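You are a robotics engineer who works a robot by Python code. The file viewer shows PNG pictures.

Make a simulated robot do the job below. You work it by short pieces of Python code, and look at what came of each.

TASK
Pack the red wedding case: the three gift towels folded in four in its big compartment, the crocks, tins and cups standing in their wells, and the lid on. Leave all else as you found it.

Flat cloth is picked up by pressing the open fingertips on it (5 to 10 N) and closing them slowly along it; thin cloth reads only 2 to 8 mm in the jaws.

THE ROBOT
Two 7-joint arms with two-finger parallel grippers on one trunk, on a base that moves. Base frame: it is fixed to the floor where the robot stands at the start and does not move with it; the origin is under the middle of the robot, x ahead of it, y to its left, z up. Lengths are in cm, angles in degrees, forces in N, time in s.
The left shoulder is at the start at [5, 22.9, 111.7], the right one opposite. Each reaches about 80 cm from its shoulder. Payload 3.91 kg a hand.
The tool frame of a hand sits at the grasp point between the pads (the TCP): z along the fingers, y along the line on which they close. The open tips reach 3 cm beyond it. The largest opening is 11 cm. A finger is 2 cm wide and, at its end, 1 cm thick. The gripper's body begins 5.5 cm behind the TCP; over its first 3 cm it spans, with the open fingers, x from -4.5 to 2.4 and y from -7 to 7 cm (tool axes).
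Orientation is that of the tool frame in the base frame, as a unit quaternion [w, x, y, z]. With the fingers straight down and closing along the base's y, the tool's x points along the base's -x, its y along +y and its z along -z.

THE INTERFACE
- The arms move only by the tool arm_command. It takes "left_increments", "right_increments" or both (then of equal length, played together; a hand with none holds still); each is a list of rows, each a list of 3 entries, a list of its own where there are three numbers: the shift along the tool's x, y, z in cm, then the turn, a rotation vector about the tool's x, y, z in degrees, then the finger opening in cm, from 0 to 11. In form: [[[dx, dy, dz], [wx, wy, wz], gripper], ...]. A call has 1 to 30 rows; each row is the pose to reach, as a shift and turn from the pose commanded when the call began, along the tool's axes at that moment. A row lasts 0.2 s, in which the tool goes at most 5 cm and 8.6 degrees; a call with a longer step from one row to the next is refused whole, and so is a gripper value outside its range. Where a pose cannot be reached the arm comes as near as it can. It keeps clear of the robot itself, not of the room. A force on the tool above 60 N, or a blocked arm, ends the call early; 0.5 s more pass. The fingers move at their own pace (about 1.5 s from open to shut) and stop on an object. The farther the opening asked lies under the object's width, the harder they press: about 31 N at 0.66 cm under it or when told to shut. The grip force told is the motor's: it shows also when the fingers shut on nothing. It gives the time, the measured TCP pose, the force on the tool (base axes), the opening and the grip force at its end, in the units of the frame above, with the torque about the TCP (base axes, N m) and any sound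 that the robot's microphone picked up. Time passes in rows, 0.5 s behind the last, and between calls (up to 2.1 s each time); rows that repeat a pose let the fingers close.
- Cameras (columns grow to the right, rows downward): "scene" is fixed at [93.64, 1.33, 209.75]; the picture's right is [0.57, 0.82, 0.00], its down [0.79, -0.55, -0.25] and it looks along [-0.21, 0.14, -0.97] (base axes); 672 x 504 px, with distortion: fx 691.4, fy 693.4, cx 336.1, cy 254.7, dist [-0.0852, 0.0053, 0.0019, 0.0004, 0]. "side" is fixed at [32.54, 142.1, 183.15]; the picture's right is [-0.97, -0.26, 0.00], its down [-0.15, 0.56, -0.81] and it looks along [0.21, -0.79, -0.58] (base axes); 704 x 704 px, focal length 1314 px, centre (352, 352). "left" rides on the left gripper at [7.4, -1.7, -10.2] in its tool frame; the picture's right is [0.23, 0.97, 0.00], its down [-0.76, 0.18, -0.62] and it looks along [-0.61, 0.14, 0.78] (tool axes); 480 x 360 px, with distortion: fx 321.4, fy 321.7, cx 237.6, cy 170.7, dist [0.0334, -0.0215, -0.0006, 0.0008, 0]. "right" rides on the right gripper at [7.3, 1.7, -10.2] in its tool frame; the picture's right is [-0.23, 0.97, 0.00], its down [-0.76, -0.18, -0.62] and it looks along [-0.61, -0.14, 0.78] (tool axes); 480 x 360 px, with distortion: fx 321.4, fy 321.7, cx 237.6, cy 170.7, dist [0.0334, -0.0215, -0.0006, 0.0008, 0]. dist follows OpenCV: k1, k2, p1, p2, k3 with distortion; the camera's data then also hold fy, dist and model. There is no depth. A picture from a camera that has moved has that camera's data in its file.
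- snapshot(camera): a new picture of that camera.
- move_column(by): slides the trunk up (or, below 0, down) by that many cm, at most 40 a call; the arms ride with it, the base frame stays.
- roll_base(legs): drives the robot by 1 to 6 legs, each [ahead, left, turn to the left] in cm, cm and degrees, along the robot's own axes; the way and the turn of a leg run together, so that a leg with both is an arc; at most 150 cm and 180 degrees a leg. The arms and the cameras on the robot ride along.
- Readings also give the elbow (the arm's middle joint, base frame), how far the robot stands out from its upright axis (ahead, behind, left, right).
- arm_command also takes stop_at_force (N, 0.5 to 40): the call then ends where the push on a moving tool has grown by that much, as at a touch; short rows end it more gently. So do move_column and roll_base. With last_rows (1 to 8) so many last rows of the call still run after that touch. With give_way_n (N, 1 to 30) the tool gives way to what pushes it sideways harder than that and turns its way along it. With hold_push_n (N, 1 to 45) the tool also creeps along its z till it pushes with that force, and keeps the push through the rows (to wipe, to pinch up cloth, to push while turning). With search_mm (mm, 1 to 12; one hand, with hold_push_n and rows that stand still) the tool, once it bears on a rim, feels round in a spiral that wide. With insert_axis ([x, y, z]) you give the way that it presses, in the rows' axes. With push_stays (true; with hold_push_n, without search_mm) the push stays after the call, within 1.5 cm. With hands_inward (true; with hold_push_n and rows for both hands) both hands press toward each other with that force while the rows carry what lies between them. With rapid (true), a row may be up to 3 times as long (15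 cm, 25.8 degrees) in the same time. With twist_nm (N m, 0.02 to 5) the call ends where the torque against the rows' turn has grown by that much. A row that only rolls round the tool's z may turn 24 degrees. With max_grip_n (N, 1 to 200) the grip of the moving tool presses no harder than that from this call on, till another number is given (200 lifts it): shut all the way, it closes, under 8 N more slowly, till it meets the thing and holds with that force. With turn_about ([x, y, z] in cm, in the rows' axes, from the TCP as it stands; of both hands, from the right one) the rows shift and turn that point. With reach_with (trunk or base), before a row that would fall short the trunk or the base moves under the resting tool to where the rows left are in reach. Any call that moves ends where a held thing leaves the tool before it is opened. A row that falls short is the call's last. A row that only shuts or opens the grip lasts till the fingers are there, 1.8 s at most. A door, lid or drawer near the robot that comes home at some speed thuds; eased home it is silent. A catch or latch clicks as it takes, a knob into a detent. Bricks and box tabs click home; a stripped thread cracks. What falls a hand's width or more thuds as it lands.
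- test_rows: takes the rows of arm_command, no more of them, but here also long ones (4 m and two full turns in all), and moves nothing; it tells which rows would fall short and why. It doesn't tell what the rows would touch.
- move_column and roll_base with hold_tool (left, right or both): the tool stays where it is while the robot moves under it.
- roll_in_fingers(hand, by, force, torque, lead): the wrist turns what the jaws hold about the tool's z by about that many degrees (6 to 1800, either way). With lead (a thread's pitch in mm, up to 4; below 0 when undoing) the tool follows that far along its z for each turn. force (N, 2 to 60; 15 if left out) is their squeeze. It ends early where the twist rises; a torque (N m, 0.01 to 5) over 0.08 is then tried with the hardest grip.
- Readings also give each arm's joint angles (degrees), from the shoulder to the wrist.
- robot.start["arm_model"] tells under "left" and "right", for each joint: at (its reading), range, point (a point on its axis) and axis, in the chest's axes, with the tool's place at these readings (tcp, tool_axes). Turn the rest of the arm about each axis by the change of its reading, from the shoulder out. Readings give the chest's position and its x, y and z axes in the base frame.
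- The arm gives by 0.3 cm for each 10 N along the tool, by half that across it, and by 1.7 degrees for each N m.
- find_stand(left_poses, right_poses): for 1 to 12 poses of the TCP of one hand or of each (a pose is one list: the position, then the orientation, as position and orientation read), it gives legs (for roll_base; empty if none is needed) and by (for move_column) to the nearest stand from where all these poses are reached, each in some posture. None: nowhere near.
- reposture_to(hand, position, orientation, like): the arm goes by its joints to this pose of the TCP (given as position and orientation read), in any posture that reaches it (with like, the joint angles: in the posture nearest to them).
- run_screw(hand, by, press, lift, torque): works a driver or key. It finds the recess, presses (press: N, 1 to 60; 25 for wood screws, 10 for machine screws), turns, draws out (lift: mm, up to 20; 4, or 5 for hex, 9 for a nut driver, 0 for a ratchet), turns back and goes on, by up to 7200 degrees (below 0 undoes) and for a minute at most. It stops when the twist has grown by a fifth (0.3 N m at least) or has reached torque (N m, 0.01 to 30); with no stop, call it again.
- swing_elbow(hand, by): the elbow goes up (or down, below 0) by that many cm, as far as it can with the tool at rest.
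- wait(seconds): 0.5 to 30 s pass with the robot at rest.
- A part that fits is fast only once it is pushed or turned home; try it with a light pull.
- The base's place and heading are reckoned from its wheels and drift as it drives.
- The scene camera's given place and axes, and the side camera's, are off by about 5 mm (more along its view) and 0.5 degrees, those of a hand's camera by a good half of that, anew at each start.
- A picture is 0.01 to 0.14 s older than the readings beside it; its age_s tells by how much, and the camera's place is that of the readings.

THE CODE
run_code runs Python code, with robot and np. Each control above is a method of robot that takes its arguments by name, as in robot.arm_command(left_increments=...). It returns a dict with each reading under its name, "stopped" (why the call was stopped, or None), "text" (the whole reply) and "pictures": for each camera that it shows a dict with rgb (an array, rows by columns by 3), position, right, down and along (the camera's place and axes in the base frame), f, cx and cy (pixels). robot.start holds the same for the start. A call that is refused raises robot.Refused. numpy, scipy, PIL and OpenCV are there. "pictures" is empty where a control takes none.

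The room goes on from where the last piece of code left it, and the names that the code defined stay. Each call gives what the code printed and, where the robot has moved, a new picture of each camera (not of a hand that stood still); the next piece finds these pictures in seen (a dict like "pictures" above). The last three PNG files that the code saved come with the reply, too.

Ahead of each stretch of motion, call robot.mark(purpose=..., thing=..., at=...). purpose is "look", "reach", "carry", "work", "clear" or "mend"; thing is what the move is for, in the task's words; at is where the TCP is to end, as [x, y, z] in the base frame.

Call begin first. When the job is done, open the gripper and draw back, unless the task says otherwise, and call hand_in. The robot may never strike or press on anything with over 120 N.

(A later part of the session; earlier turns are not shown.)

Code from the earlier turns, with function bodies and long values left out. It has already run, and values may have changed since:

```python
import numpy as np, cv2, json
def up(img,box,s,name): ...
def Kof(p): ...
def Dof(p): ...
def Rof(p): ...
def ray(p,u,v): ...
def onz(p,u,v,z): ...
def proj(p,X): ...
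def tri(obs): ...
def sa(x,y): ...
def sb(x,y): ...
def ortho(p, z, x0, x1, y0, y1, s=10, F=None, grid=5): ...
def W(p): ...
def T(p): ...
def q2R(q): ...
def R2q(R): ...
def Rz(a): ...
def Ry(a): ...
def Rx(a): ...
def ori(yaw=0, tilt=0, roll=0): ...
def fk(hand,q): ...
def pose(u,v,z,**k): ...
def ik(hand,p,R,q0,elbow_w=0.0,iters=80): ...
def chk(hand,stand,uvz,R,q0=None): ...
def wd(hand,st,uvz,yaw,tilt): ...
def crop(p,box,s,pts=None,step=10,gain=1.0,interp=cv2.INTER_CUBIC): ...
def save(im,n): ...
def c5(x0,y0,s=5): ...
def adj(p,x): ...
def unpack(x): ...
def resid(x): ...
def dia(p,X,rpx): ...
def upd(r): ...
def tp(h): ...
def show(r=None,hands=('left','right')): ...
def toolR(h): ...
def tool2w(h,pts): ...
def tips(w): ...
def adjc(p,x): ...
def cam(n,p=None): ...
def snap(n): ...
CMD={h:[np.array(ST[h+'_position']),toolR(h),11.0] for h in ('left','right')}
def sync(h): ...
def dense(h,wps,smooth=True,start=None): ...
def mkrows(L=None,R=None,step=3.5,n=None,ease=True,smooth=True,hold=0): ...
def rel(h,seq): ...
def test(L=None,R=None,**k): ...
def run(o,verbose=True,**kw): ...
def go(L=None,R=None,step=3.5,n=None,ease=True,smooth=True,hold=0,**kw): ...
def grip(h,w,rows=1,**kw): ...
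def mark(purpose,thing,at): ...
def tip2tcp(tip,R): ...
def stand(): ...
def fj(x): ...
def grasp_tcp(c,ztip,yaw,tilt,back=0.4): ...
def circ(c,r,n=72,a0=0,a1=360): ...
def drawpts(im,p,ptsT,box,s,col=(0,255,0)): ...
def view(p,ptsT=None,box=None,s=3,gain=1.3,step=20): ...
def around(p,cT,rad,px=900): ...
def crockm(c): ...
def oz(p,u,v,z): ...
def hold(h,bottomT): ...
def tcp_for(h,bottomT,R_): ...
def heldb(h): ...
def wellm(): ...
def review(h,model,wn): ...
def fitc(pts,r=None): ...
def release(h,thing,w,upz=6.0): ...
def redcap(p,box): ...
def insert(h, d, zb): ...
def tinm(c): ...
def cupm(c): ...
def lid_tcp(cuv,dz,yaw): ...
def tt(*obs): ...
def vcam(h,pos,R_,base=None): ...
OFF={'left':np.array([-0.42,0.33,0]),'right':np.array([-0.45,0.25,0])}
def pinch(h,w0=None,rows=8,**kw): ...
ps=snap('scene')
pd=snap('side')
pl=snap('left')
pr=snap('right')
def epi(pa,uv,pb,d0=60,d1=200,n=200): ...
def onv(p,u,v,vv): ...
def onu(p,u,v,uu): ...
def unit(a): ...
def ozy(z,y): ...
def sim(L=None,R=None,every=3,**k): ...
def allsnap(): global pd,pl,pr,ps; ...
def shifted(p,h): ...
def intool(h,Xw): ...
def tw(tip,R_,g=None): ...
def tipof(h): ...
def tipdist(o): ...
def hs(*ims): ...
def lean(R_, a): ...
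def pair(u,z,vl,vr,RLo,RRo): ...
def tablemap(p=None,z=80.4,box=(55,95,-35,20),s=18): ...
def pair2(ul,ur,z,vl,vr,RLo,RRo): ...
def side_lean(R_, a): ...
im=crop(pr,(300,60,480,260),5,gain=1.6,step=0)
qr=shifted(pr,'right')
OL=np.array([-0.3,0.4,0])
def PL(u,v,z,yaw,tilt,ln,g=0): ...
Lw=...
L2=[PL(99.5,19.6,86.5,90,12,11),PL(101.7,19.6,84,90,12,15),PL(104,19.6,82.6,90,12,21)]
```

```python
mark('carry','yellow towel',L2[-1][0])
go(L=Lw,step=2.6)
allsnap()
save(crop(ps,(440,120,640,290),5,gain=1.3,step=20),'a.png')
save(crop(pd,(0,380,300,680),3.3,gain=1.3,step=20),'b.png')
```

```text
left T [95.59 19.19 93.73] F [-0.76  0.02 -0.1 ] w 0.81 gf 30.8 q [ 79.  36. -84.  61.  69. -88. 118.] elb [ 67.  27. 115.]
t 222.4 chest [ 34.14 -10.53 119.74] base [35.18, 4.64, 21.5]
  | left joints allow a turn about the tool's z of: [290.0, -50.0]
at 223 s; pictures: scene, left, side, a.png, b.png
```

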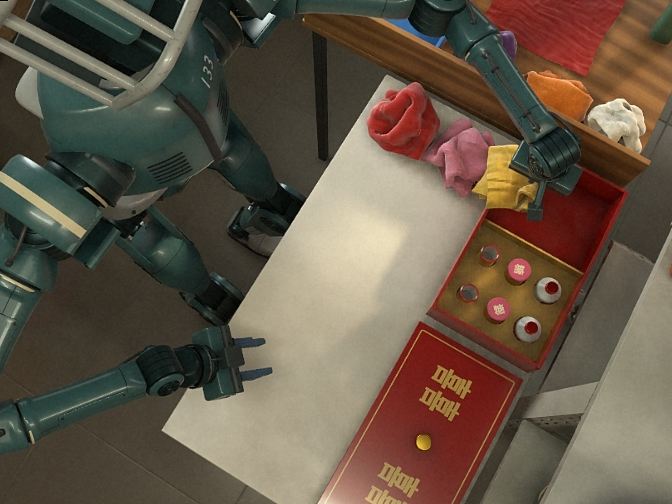

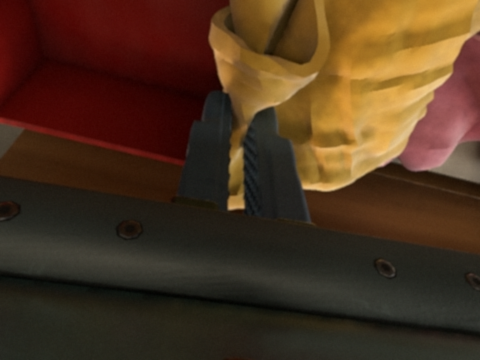

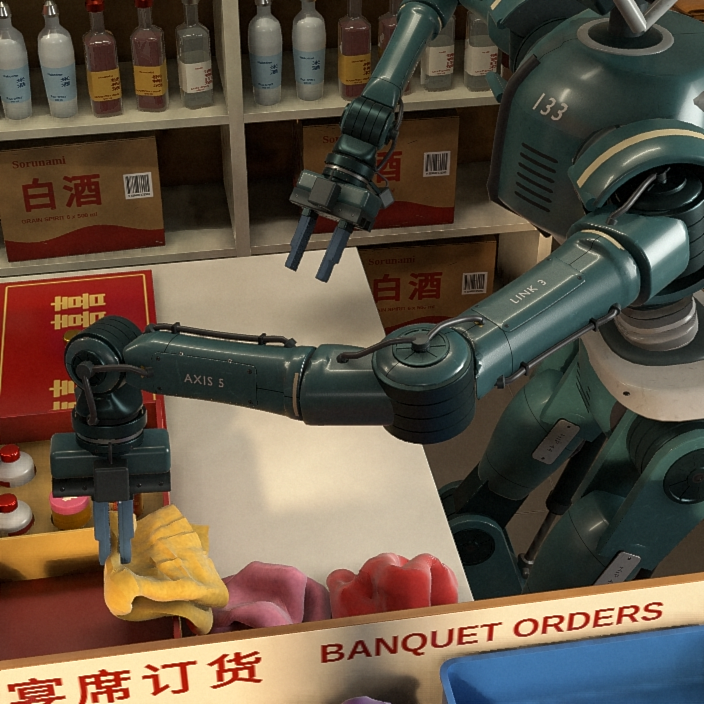

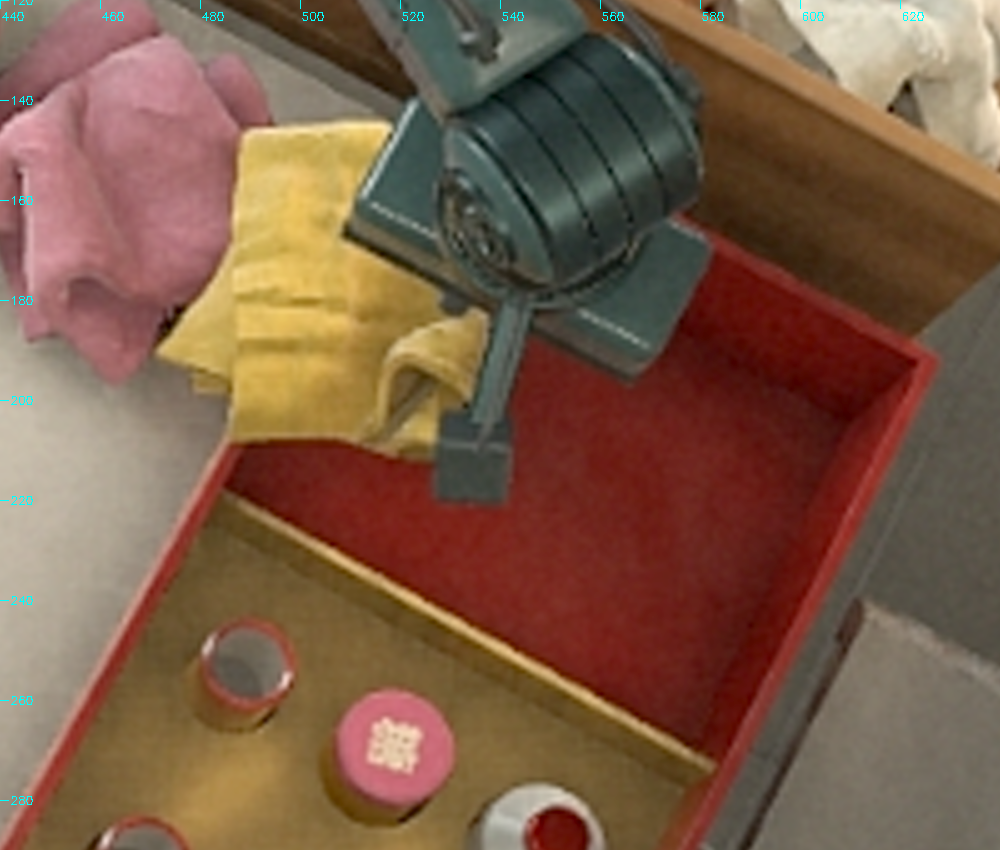

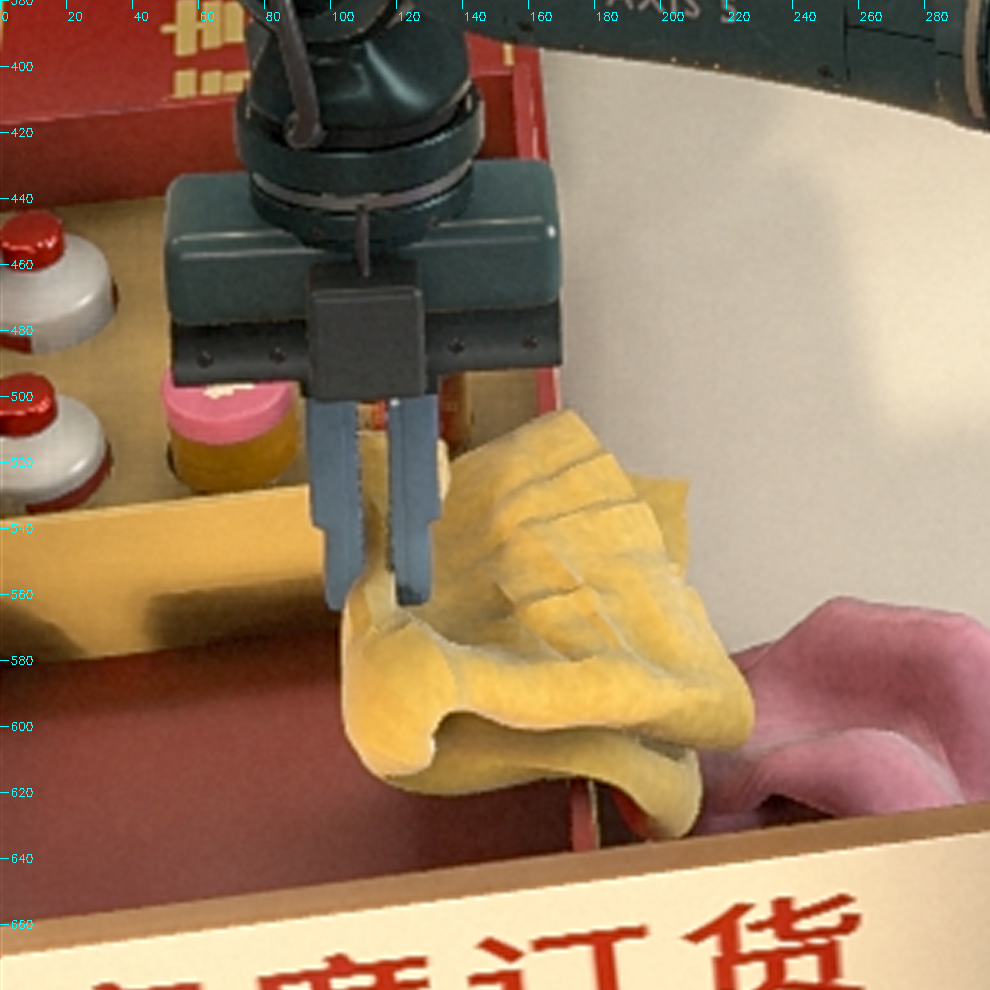

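```python
save(tablemap(ps,89,(78,114,4,34),26),'a.png')
print('top -v corner',tt((ps,486,208),(pd,172,504)))
print('top +v corner',tt((ps,488,146),(pd,226,603)))
print('bot -v corner',tt((ps,472,190),(pd,208,525)))
print(tipof('left')-OL)
save(crop(pl,(160,0,480,220),3.5,gain=1.5,step=20),'b.png')
```

```text
top -v corner (array([89.92, 10.5 , 89.56]), [0.14, 0.14])
top +v corner (array([85.07, 22.96, 86.78]), [0.31, 0.31])
bot -v corner (array([86.25, 12.85, 88.15]), [0.02, 0.02])
[96.1  19.44 90.81]
at 223 s; pictures: a.png, b.png
```

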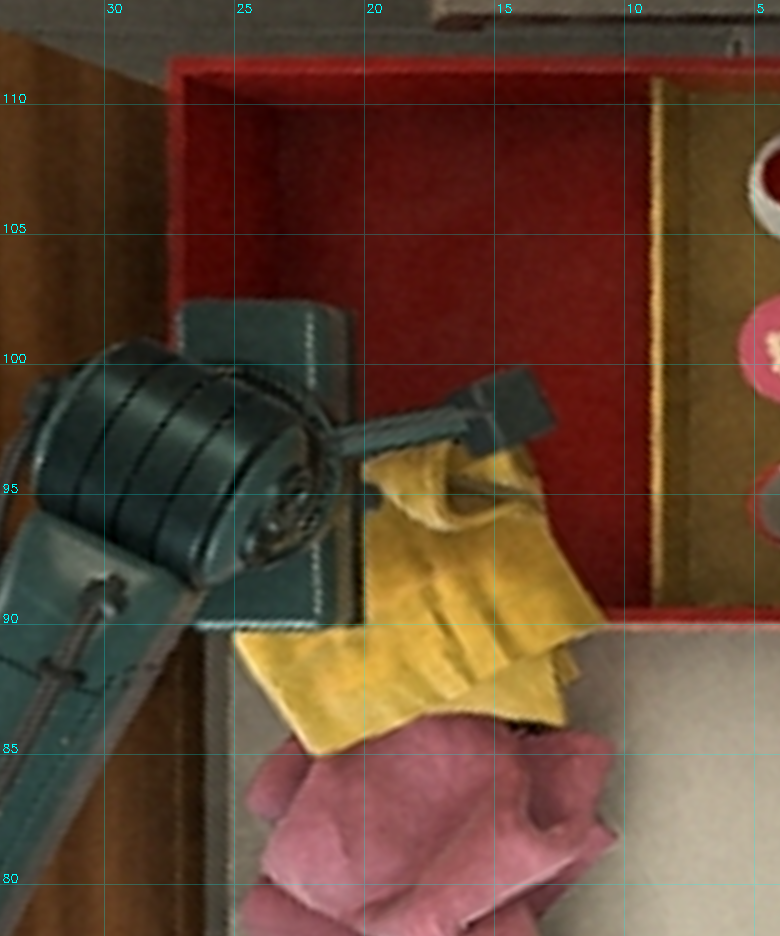

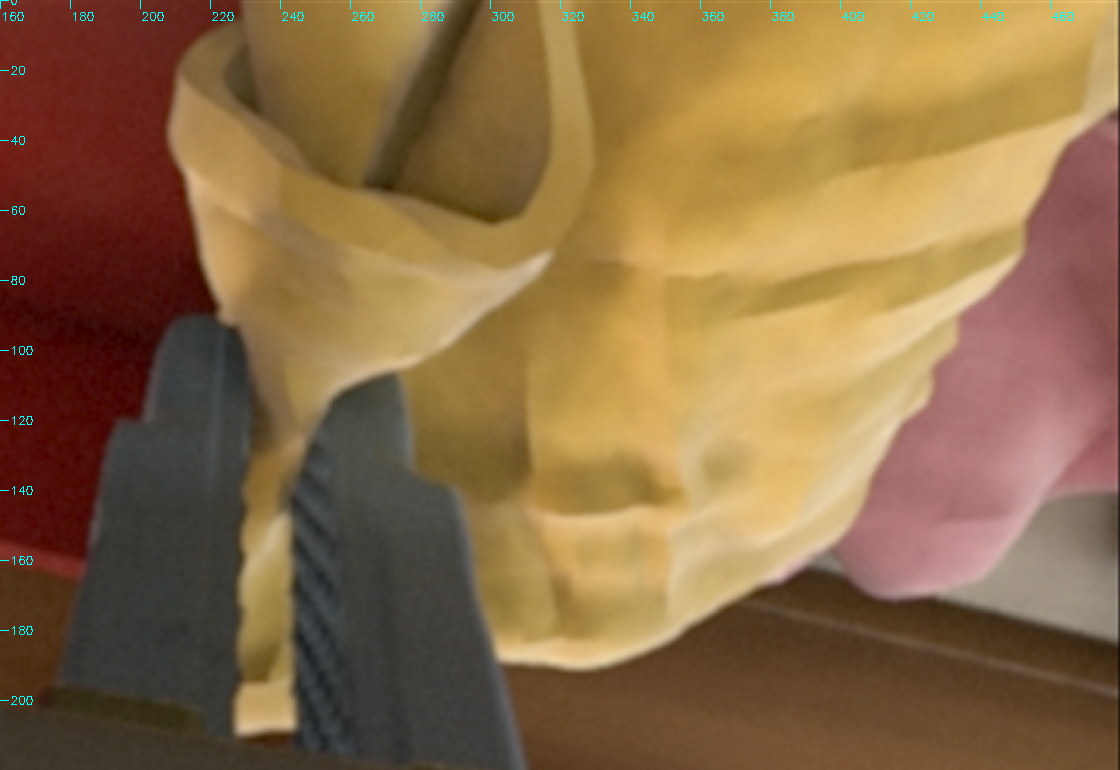

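```python
L2=[PL(99.5,19.9,86.8,86,12,11),PL(101.9,19.9,84.2,83,12,15),PL(104.3,19.7,82.7,82,12,21)]
test(L=L2)
go(L=L2,step=1.5,stop_at_force=8)
allsnap()
save(tablemap(ps,82,(84,116,4,34),26),'a.png')
save(crop(pd,(0,440,260,680),3.6,gain=1.3,step=20),'b.png')
save(crop(pl,(120,0,480,220),3,gain=1.5,step=20),'c.png')
```

```text
test 5 rows: every row is in reach
left T [102.97  19.38  85.26] F [-0.6   0.61  0.3 ] w 0.79 gf 30.0 q [ 70.  27. -84.  43.  58. -59. 111.] elb [ 68.  23. 110.]
t 227.9 chest [ 34.12 -10.53 119.74] base [35.18, 4.64, 21.5]
  | left joints allow a turn about the tool's z of: [280.0, -60.0]
at 228 s; pictures: scene, left, side, a.png, b.png, c.png
```

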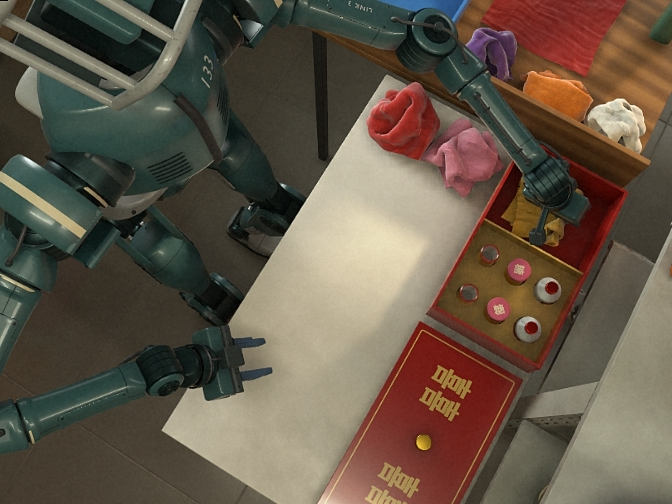

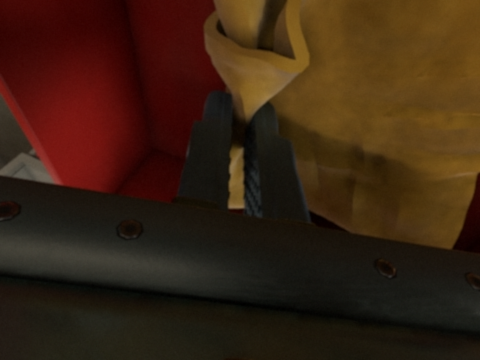

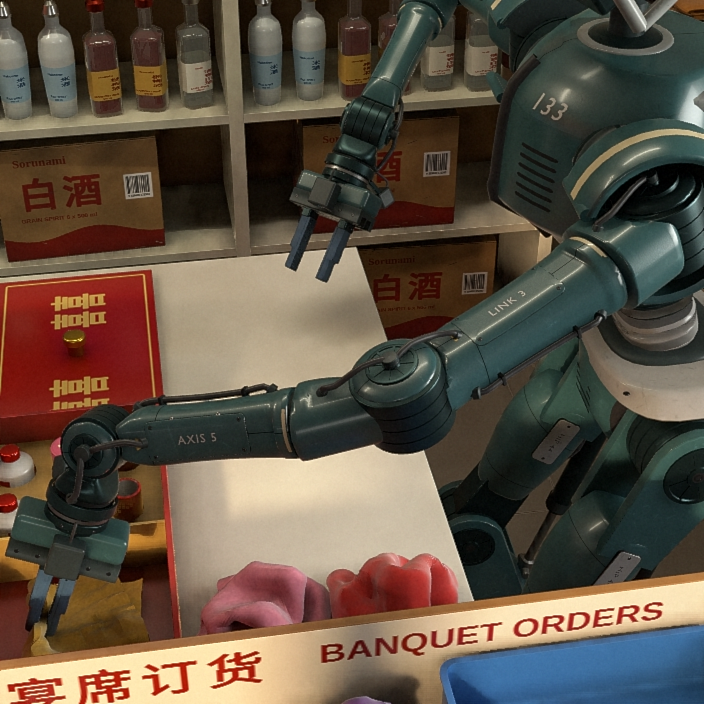

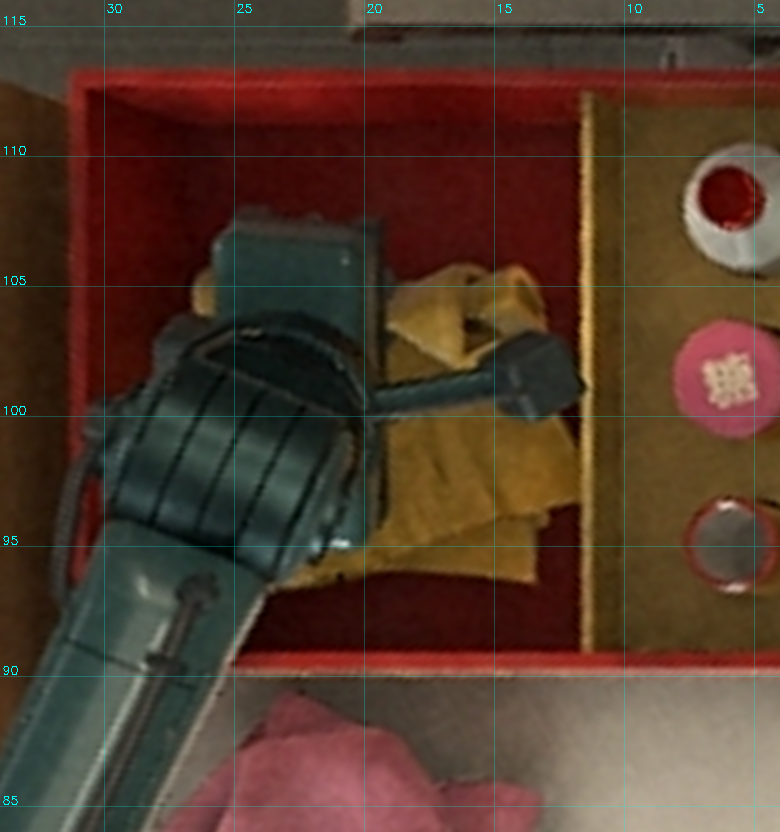

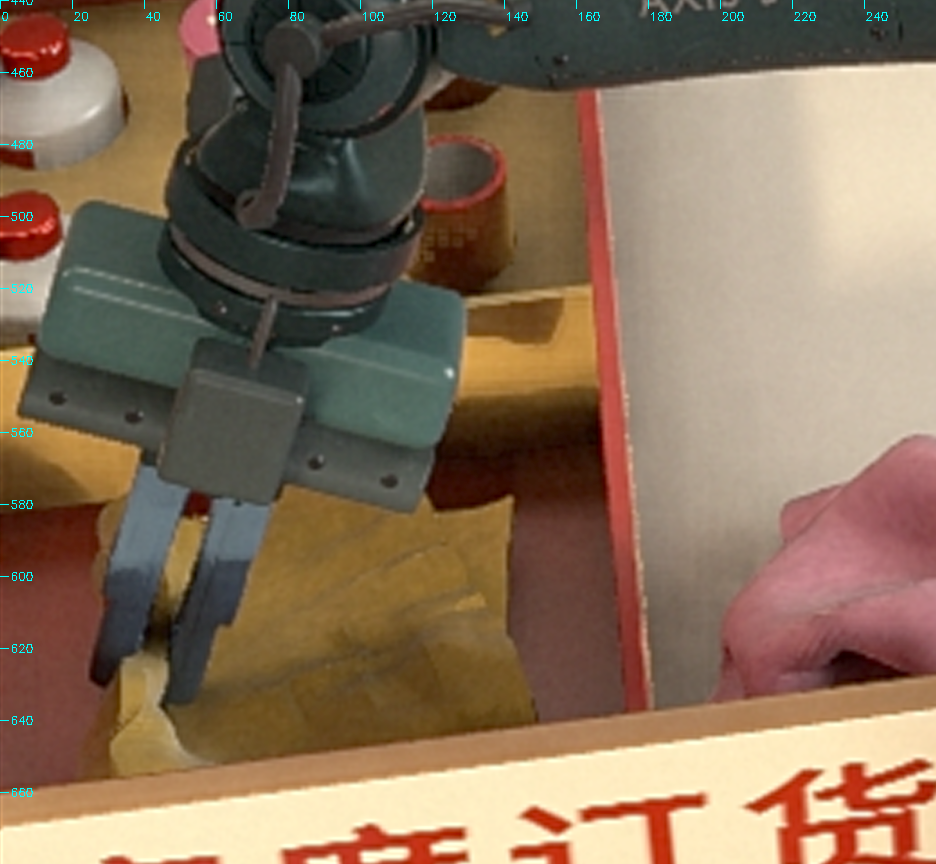

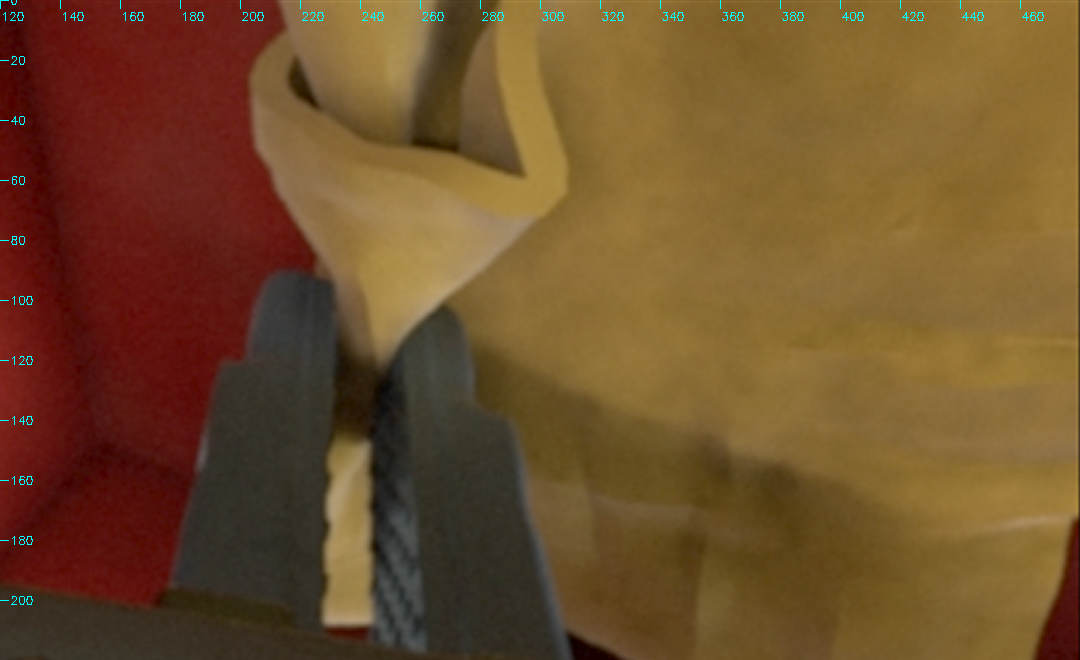

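```python
t0=tipof('left');R0=CMD['left'][1];ey=T(R0[:,1])
Ra=lean(ori(82,12),24);Rb=lean(ori(82,12),26)
Lw=[tw(t0-ey*0.7,R0,2.2),tw(t0-ey*1.5+[0,0,0.1],Ra,3.8),tw(t0+[3.0,0,1.6],Rb,3.8),tw(t0+[2.5,0,5],Rb,3.8),tw(t0+[-2,-0.5,11],lean(ori(70,12),18),3.8)]
test(L=Lw)
mark('clear','yellow towel',Lw[-1][0])
go(L=Lw[:2],n=4,ease=False)
go(L=Lw[2:],step=2)
allsnap()
save(tablemap(ps,82,(84,116,4,34),26),'a.png')
save(crop(pd,(0,440,260,680),3.6,gain=1.3,step=20),'b.png')
```

```text
test 6 rows: every row is in reach
left T [104.3   19.01  85.64] F [-0.43  0.75  0.2 ] w 3.76 gf 0.0 q [ 70.  25. -83.  40.  57. -57. 112.] elb [ 68.  22. 110.]
t 228.9 chest [ 34.12 -10.53 119.74] base [35.18, 4.64, 21.5]
  | left joints allow a turn about the tool's z of: [280.0, -60.0]
left T [101.07  18.64  96.03] F [-0.32  0.26 -0.6 ] w 3.76 gf 0.1 q [ 80.  36. -84.  62.  61. -74. 104.] elb [ 67.  28. 115.]
t 231.0 chest [ 34.12 -10.54 119.69] base [35.19, 4.64, 21.5]
  | left joints allow a turn about the tool's z of: [280.0, -70.0]
at 231 s; pictures: scene, left, side, a.png, b.png
```

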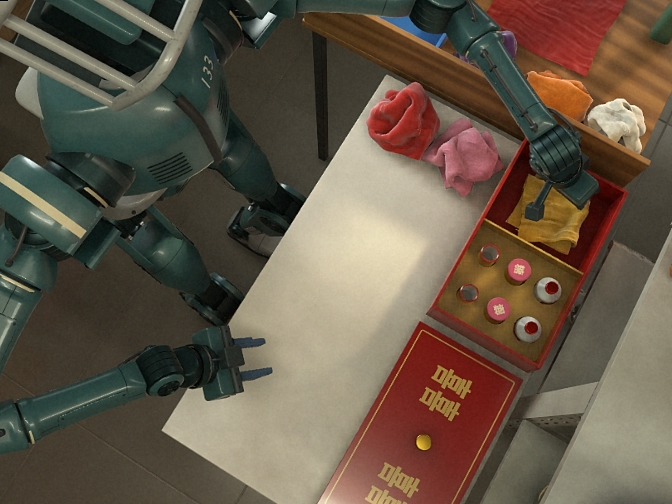

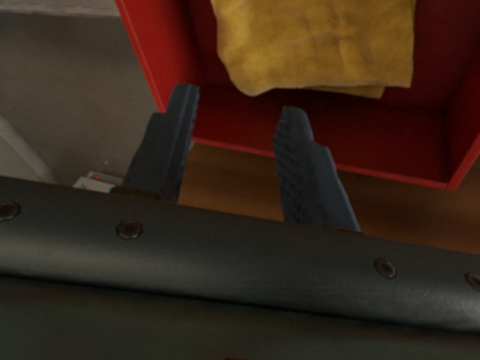

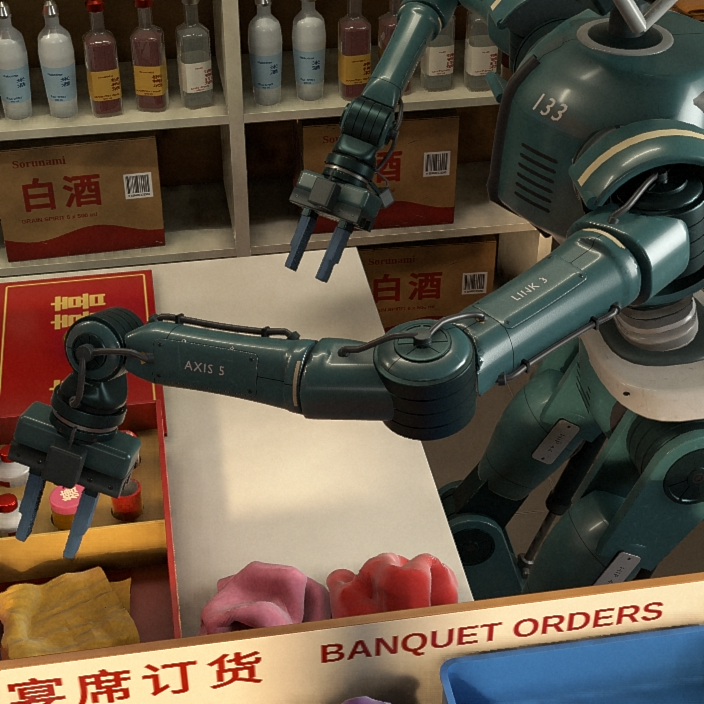

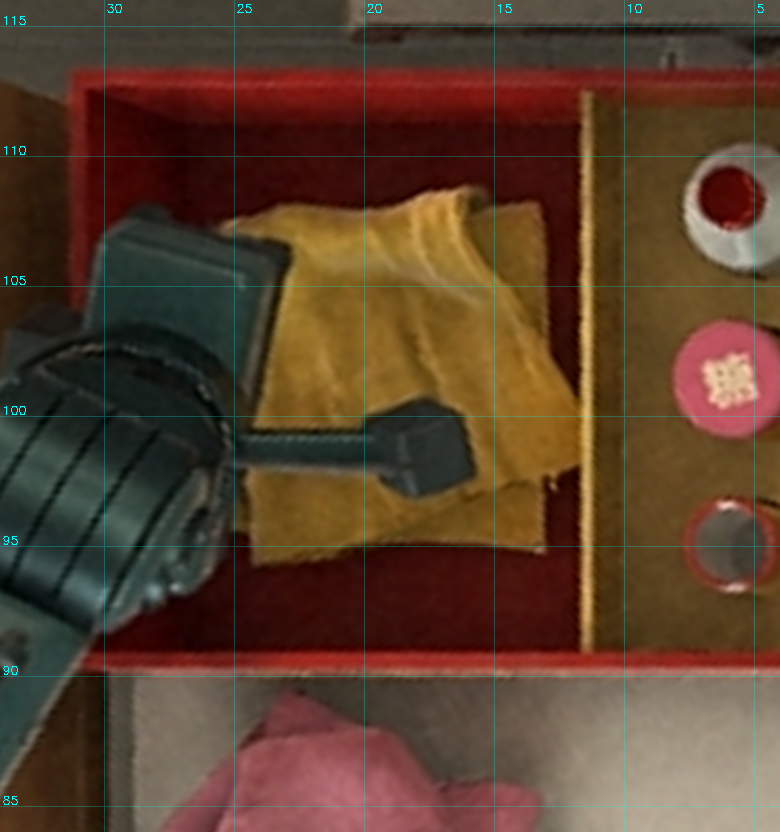

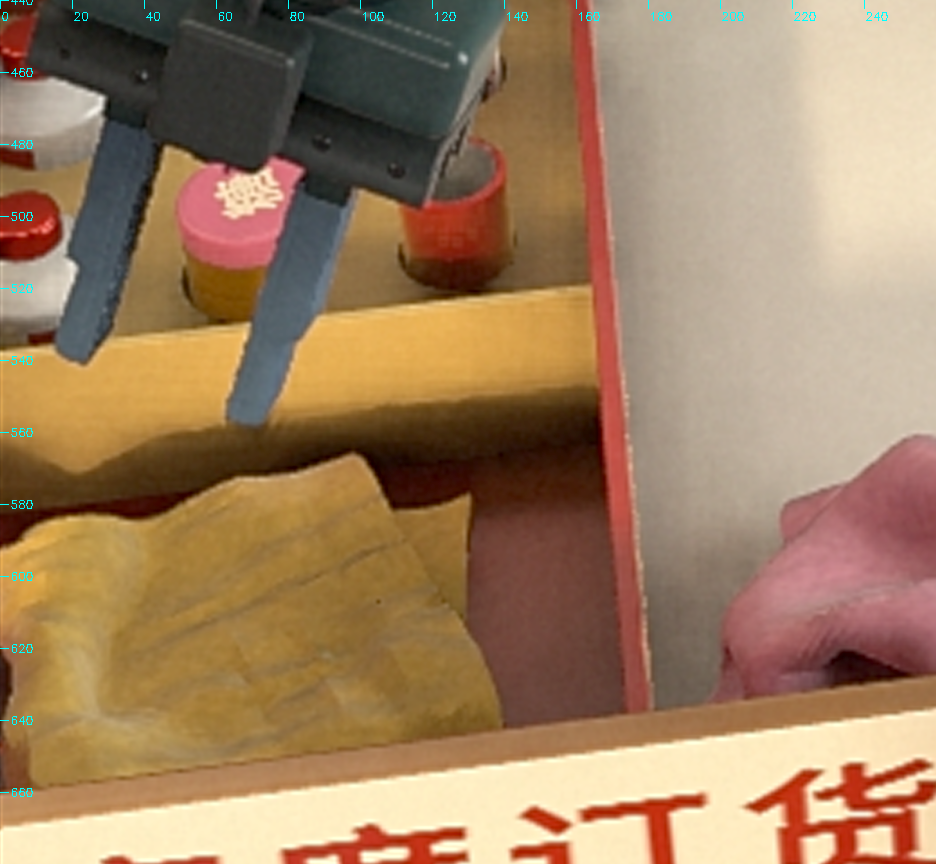

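```python
allsnap();show()
save(crop(ps,(355,70,520,210),8,gain=1.4,step=10),'a.png')
save(crop(pd,(180,535,480,650),5.5,gain=1.3,step=20),'b.png')
save(tablemap(ps,81,(56,94,6,34),26),'c.png')
```

```text
left T [101.07  18.64  96.03] F [-0.32  0.26 -0.6 ] w 3.76 gf 0.1 q [ 80.  36. -84.  62.  61. -74. 104.] elb [ 67.  28. 115.]
right T [ 67.94 -34.15  90.96] F [-1.03 -0.08 -1.9 ] w 4.07 gf 0.1 q [  86.   82. -121.  135. -134.   26. -157.] elb [ 42. -64. 118.]
t 231.0 chest [ 34.12 -10.54 119.69] base [35.19, 4.64, 21.5]
at 231 s; pictures: a.png, b.png, c.png
```

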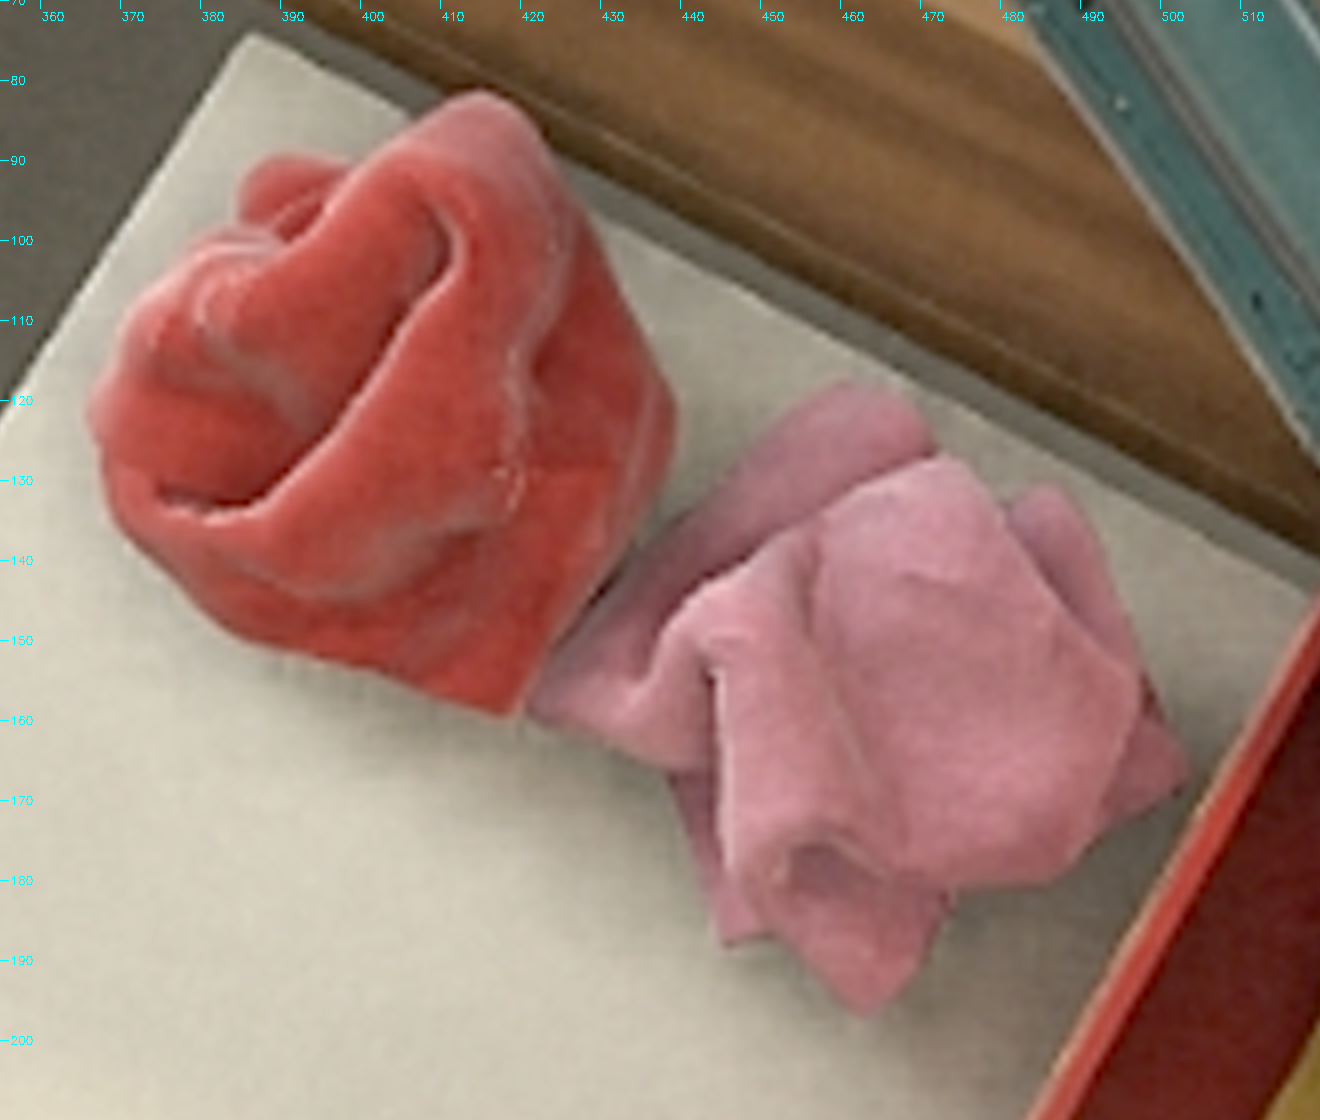

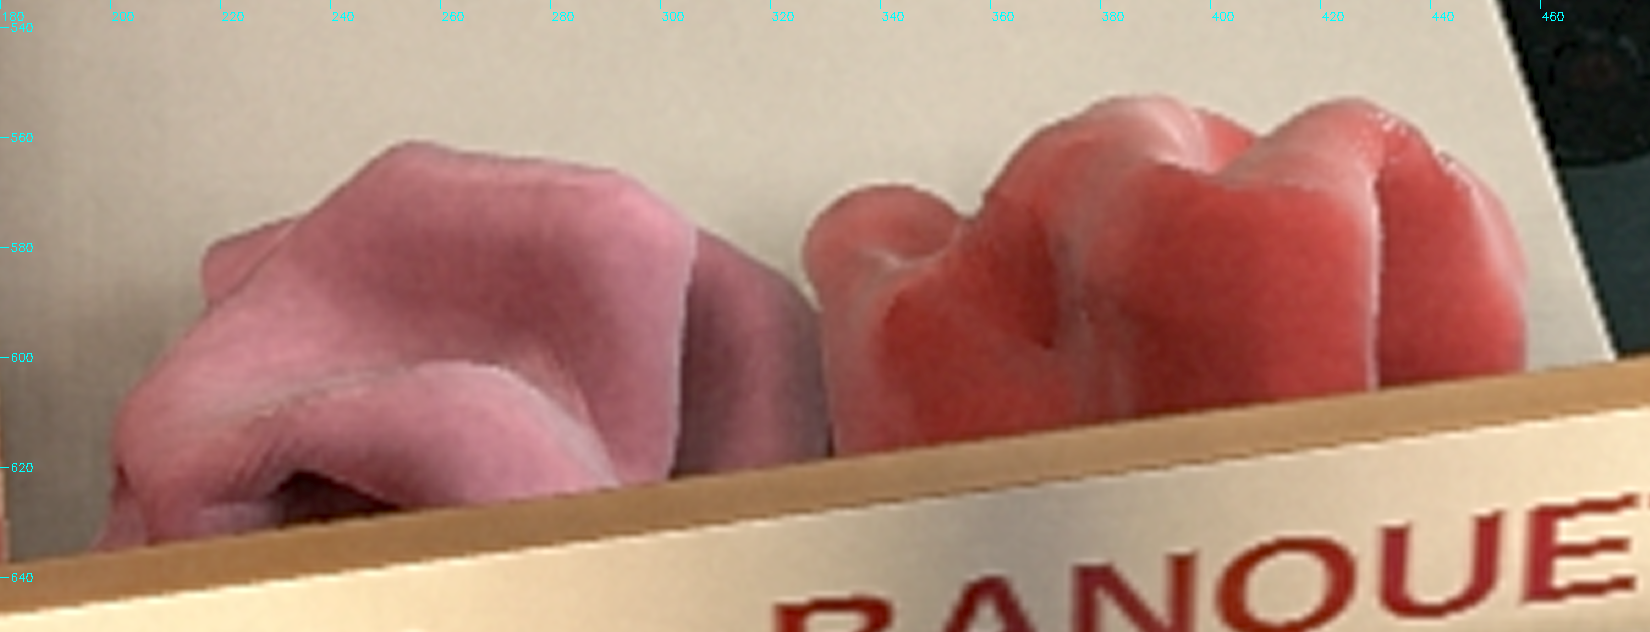

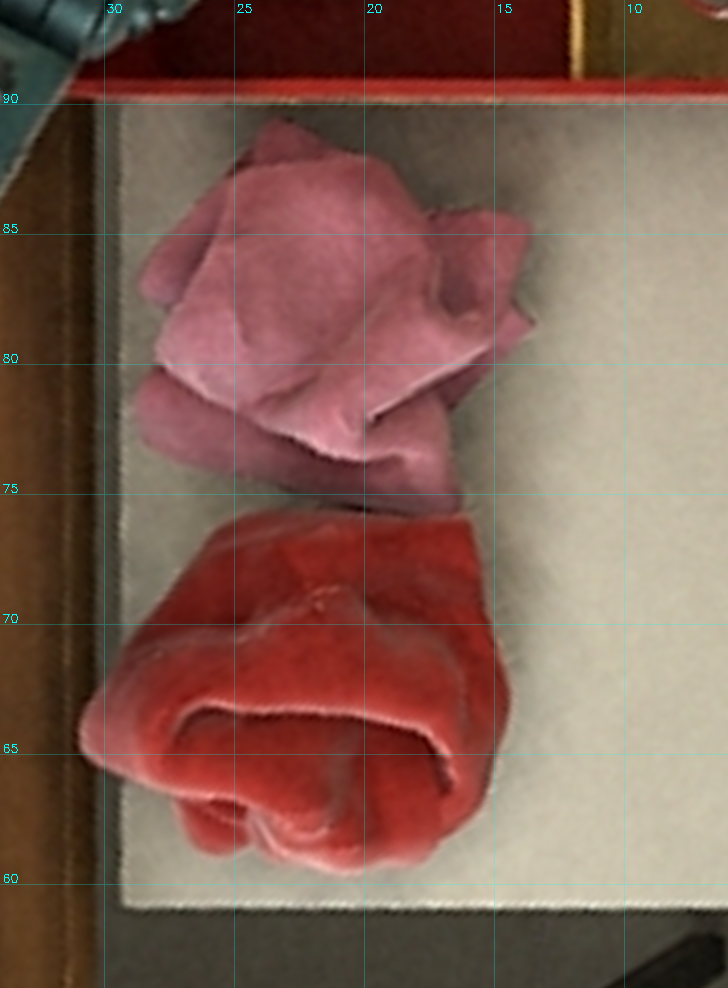

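```python
im=crop(pr,(350,85,480,175),11,gain=1.6,step=0)
save(np.ascontiguousarray(im[::-1,::-1]),'a.png')
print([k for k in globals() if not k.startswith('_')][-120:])
```

```text
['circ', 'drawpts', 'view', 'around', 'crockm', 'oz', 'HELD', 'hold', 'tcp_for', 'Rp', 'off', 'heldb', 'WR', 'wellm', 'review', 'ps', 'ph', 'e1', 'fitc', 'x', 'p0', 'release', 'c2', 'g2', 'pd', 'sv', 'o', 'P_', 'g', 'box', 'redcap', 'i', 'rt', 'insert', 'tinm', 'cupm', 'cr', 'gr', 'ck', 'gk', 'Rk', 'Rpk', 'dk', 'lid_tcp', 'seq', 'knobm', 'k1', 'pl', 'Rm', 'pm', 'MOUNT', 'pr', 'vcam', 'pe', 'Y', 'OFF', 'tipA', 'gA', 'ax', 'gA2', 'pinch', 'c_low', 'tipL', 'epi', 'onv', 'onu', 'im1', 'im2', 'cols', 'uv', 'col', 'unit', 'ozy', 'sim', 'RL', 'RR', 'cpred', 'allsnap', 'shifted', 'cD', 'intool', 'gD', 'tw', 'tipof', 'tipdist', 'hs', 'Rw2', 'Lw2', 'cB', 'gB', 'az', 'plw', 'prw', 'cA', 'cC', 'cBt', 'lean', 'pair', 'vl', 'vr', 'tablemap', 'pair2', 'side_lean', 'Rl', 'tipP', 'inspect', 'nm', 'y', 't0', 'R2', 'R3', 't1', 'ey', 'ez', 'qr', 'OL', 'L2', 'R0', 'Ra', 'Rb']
at 231 s; pictures: a.png
```

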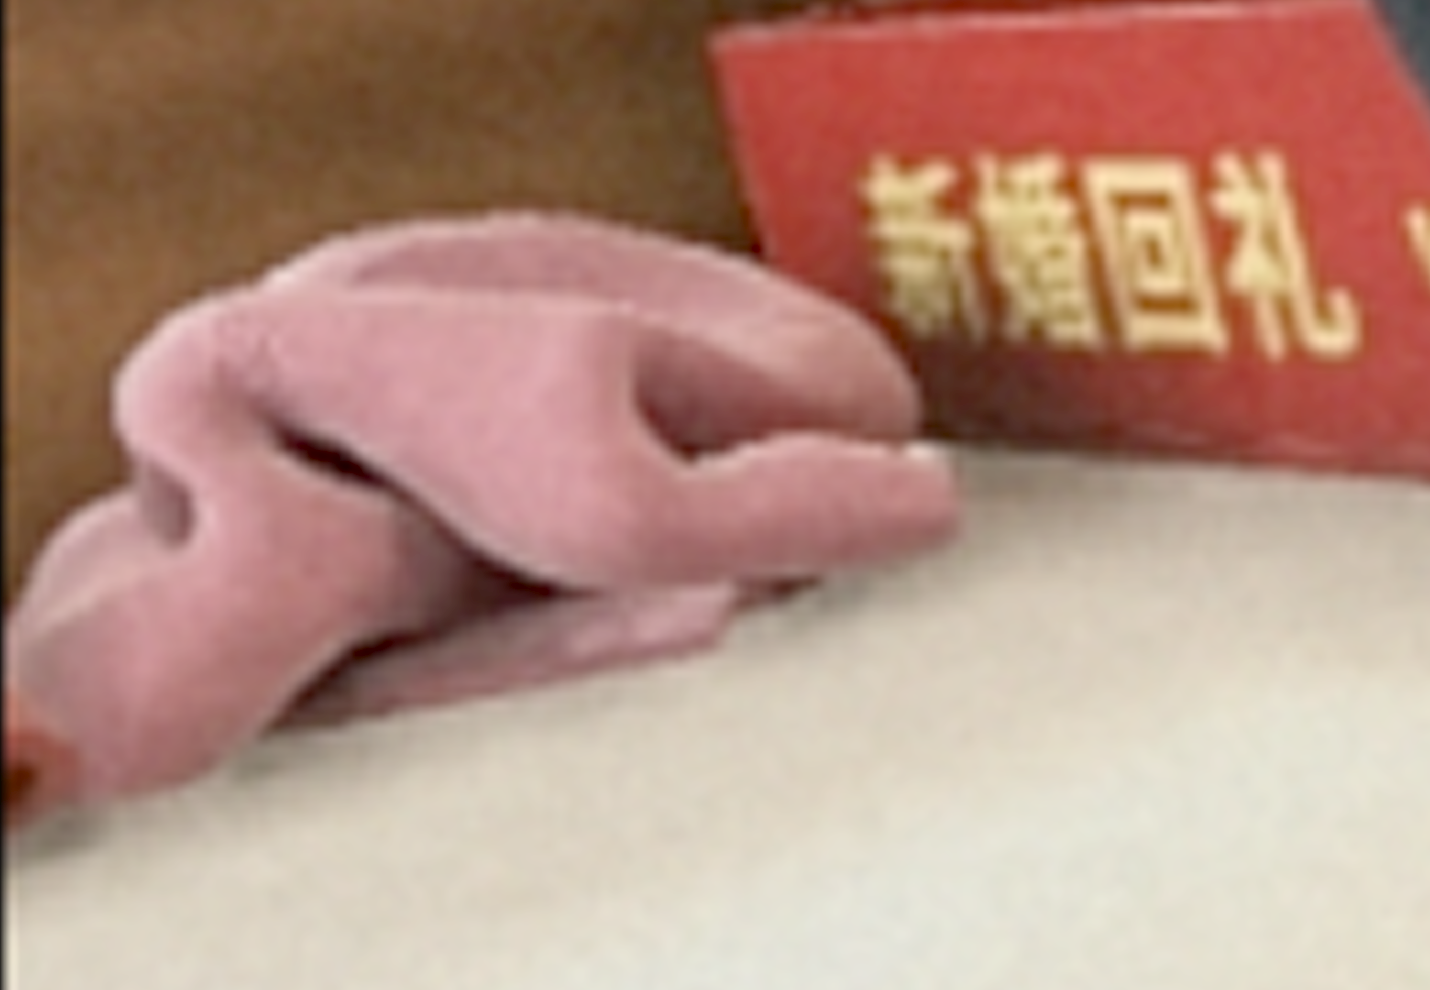

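```python
Lw=[tw((92,16,95),lean(ori(68,12),8),3.8),tw((79.5,14,90.5),ori(62,15),4.0)]
test(L=Lw)
mark('reach','pink towel',(81.5,14,83))
go(L=Lw,step=3.5)
allsnap()
save(crop(pl,(0,0,480,220),3.5,gain=1.4,step=20),'a.png')
save(tablemap(ps,82,(84,116,4,34),22),'b.png')
```

```text
test 8 rows: every row is in reach
left T [79.18 13.26 93.15] F [-0.24  0.44 -0.4 ] w 4.07 gf 0.1 q [ 76.  52. -89. 111.  66. -93. 124.] elb [ 61.  34. 115.]
t 233.2 chest [ 34.13 -10.53 119.81] base [35.19, 4.64, 21.5]
  | left joints allow a turn about the tool's z of: [300.0, -50.0]
at 233 s; pictures: scene, left, side, a.png, b.png
```

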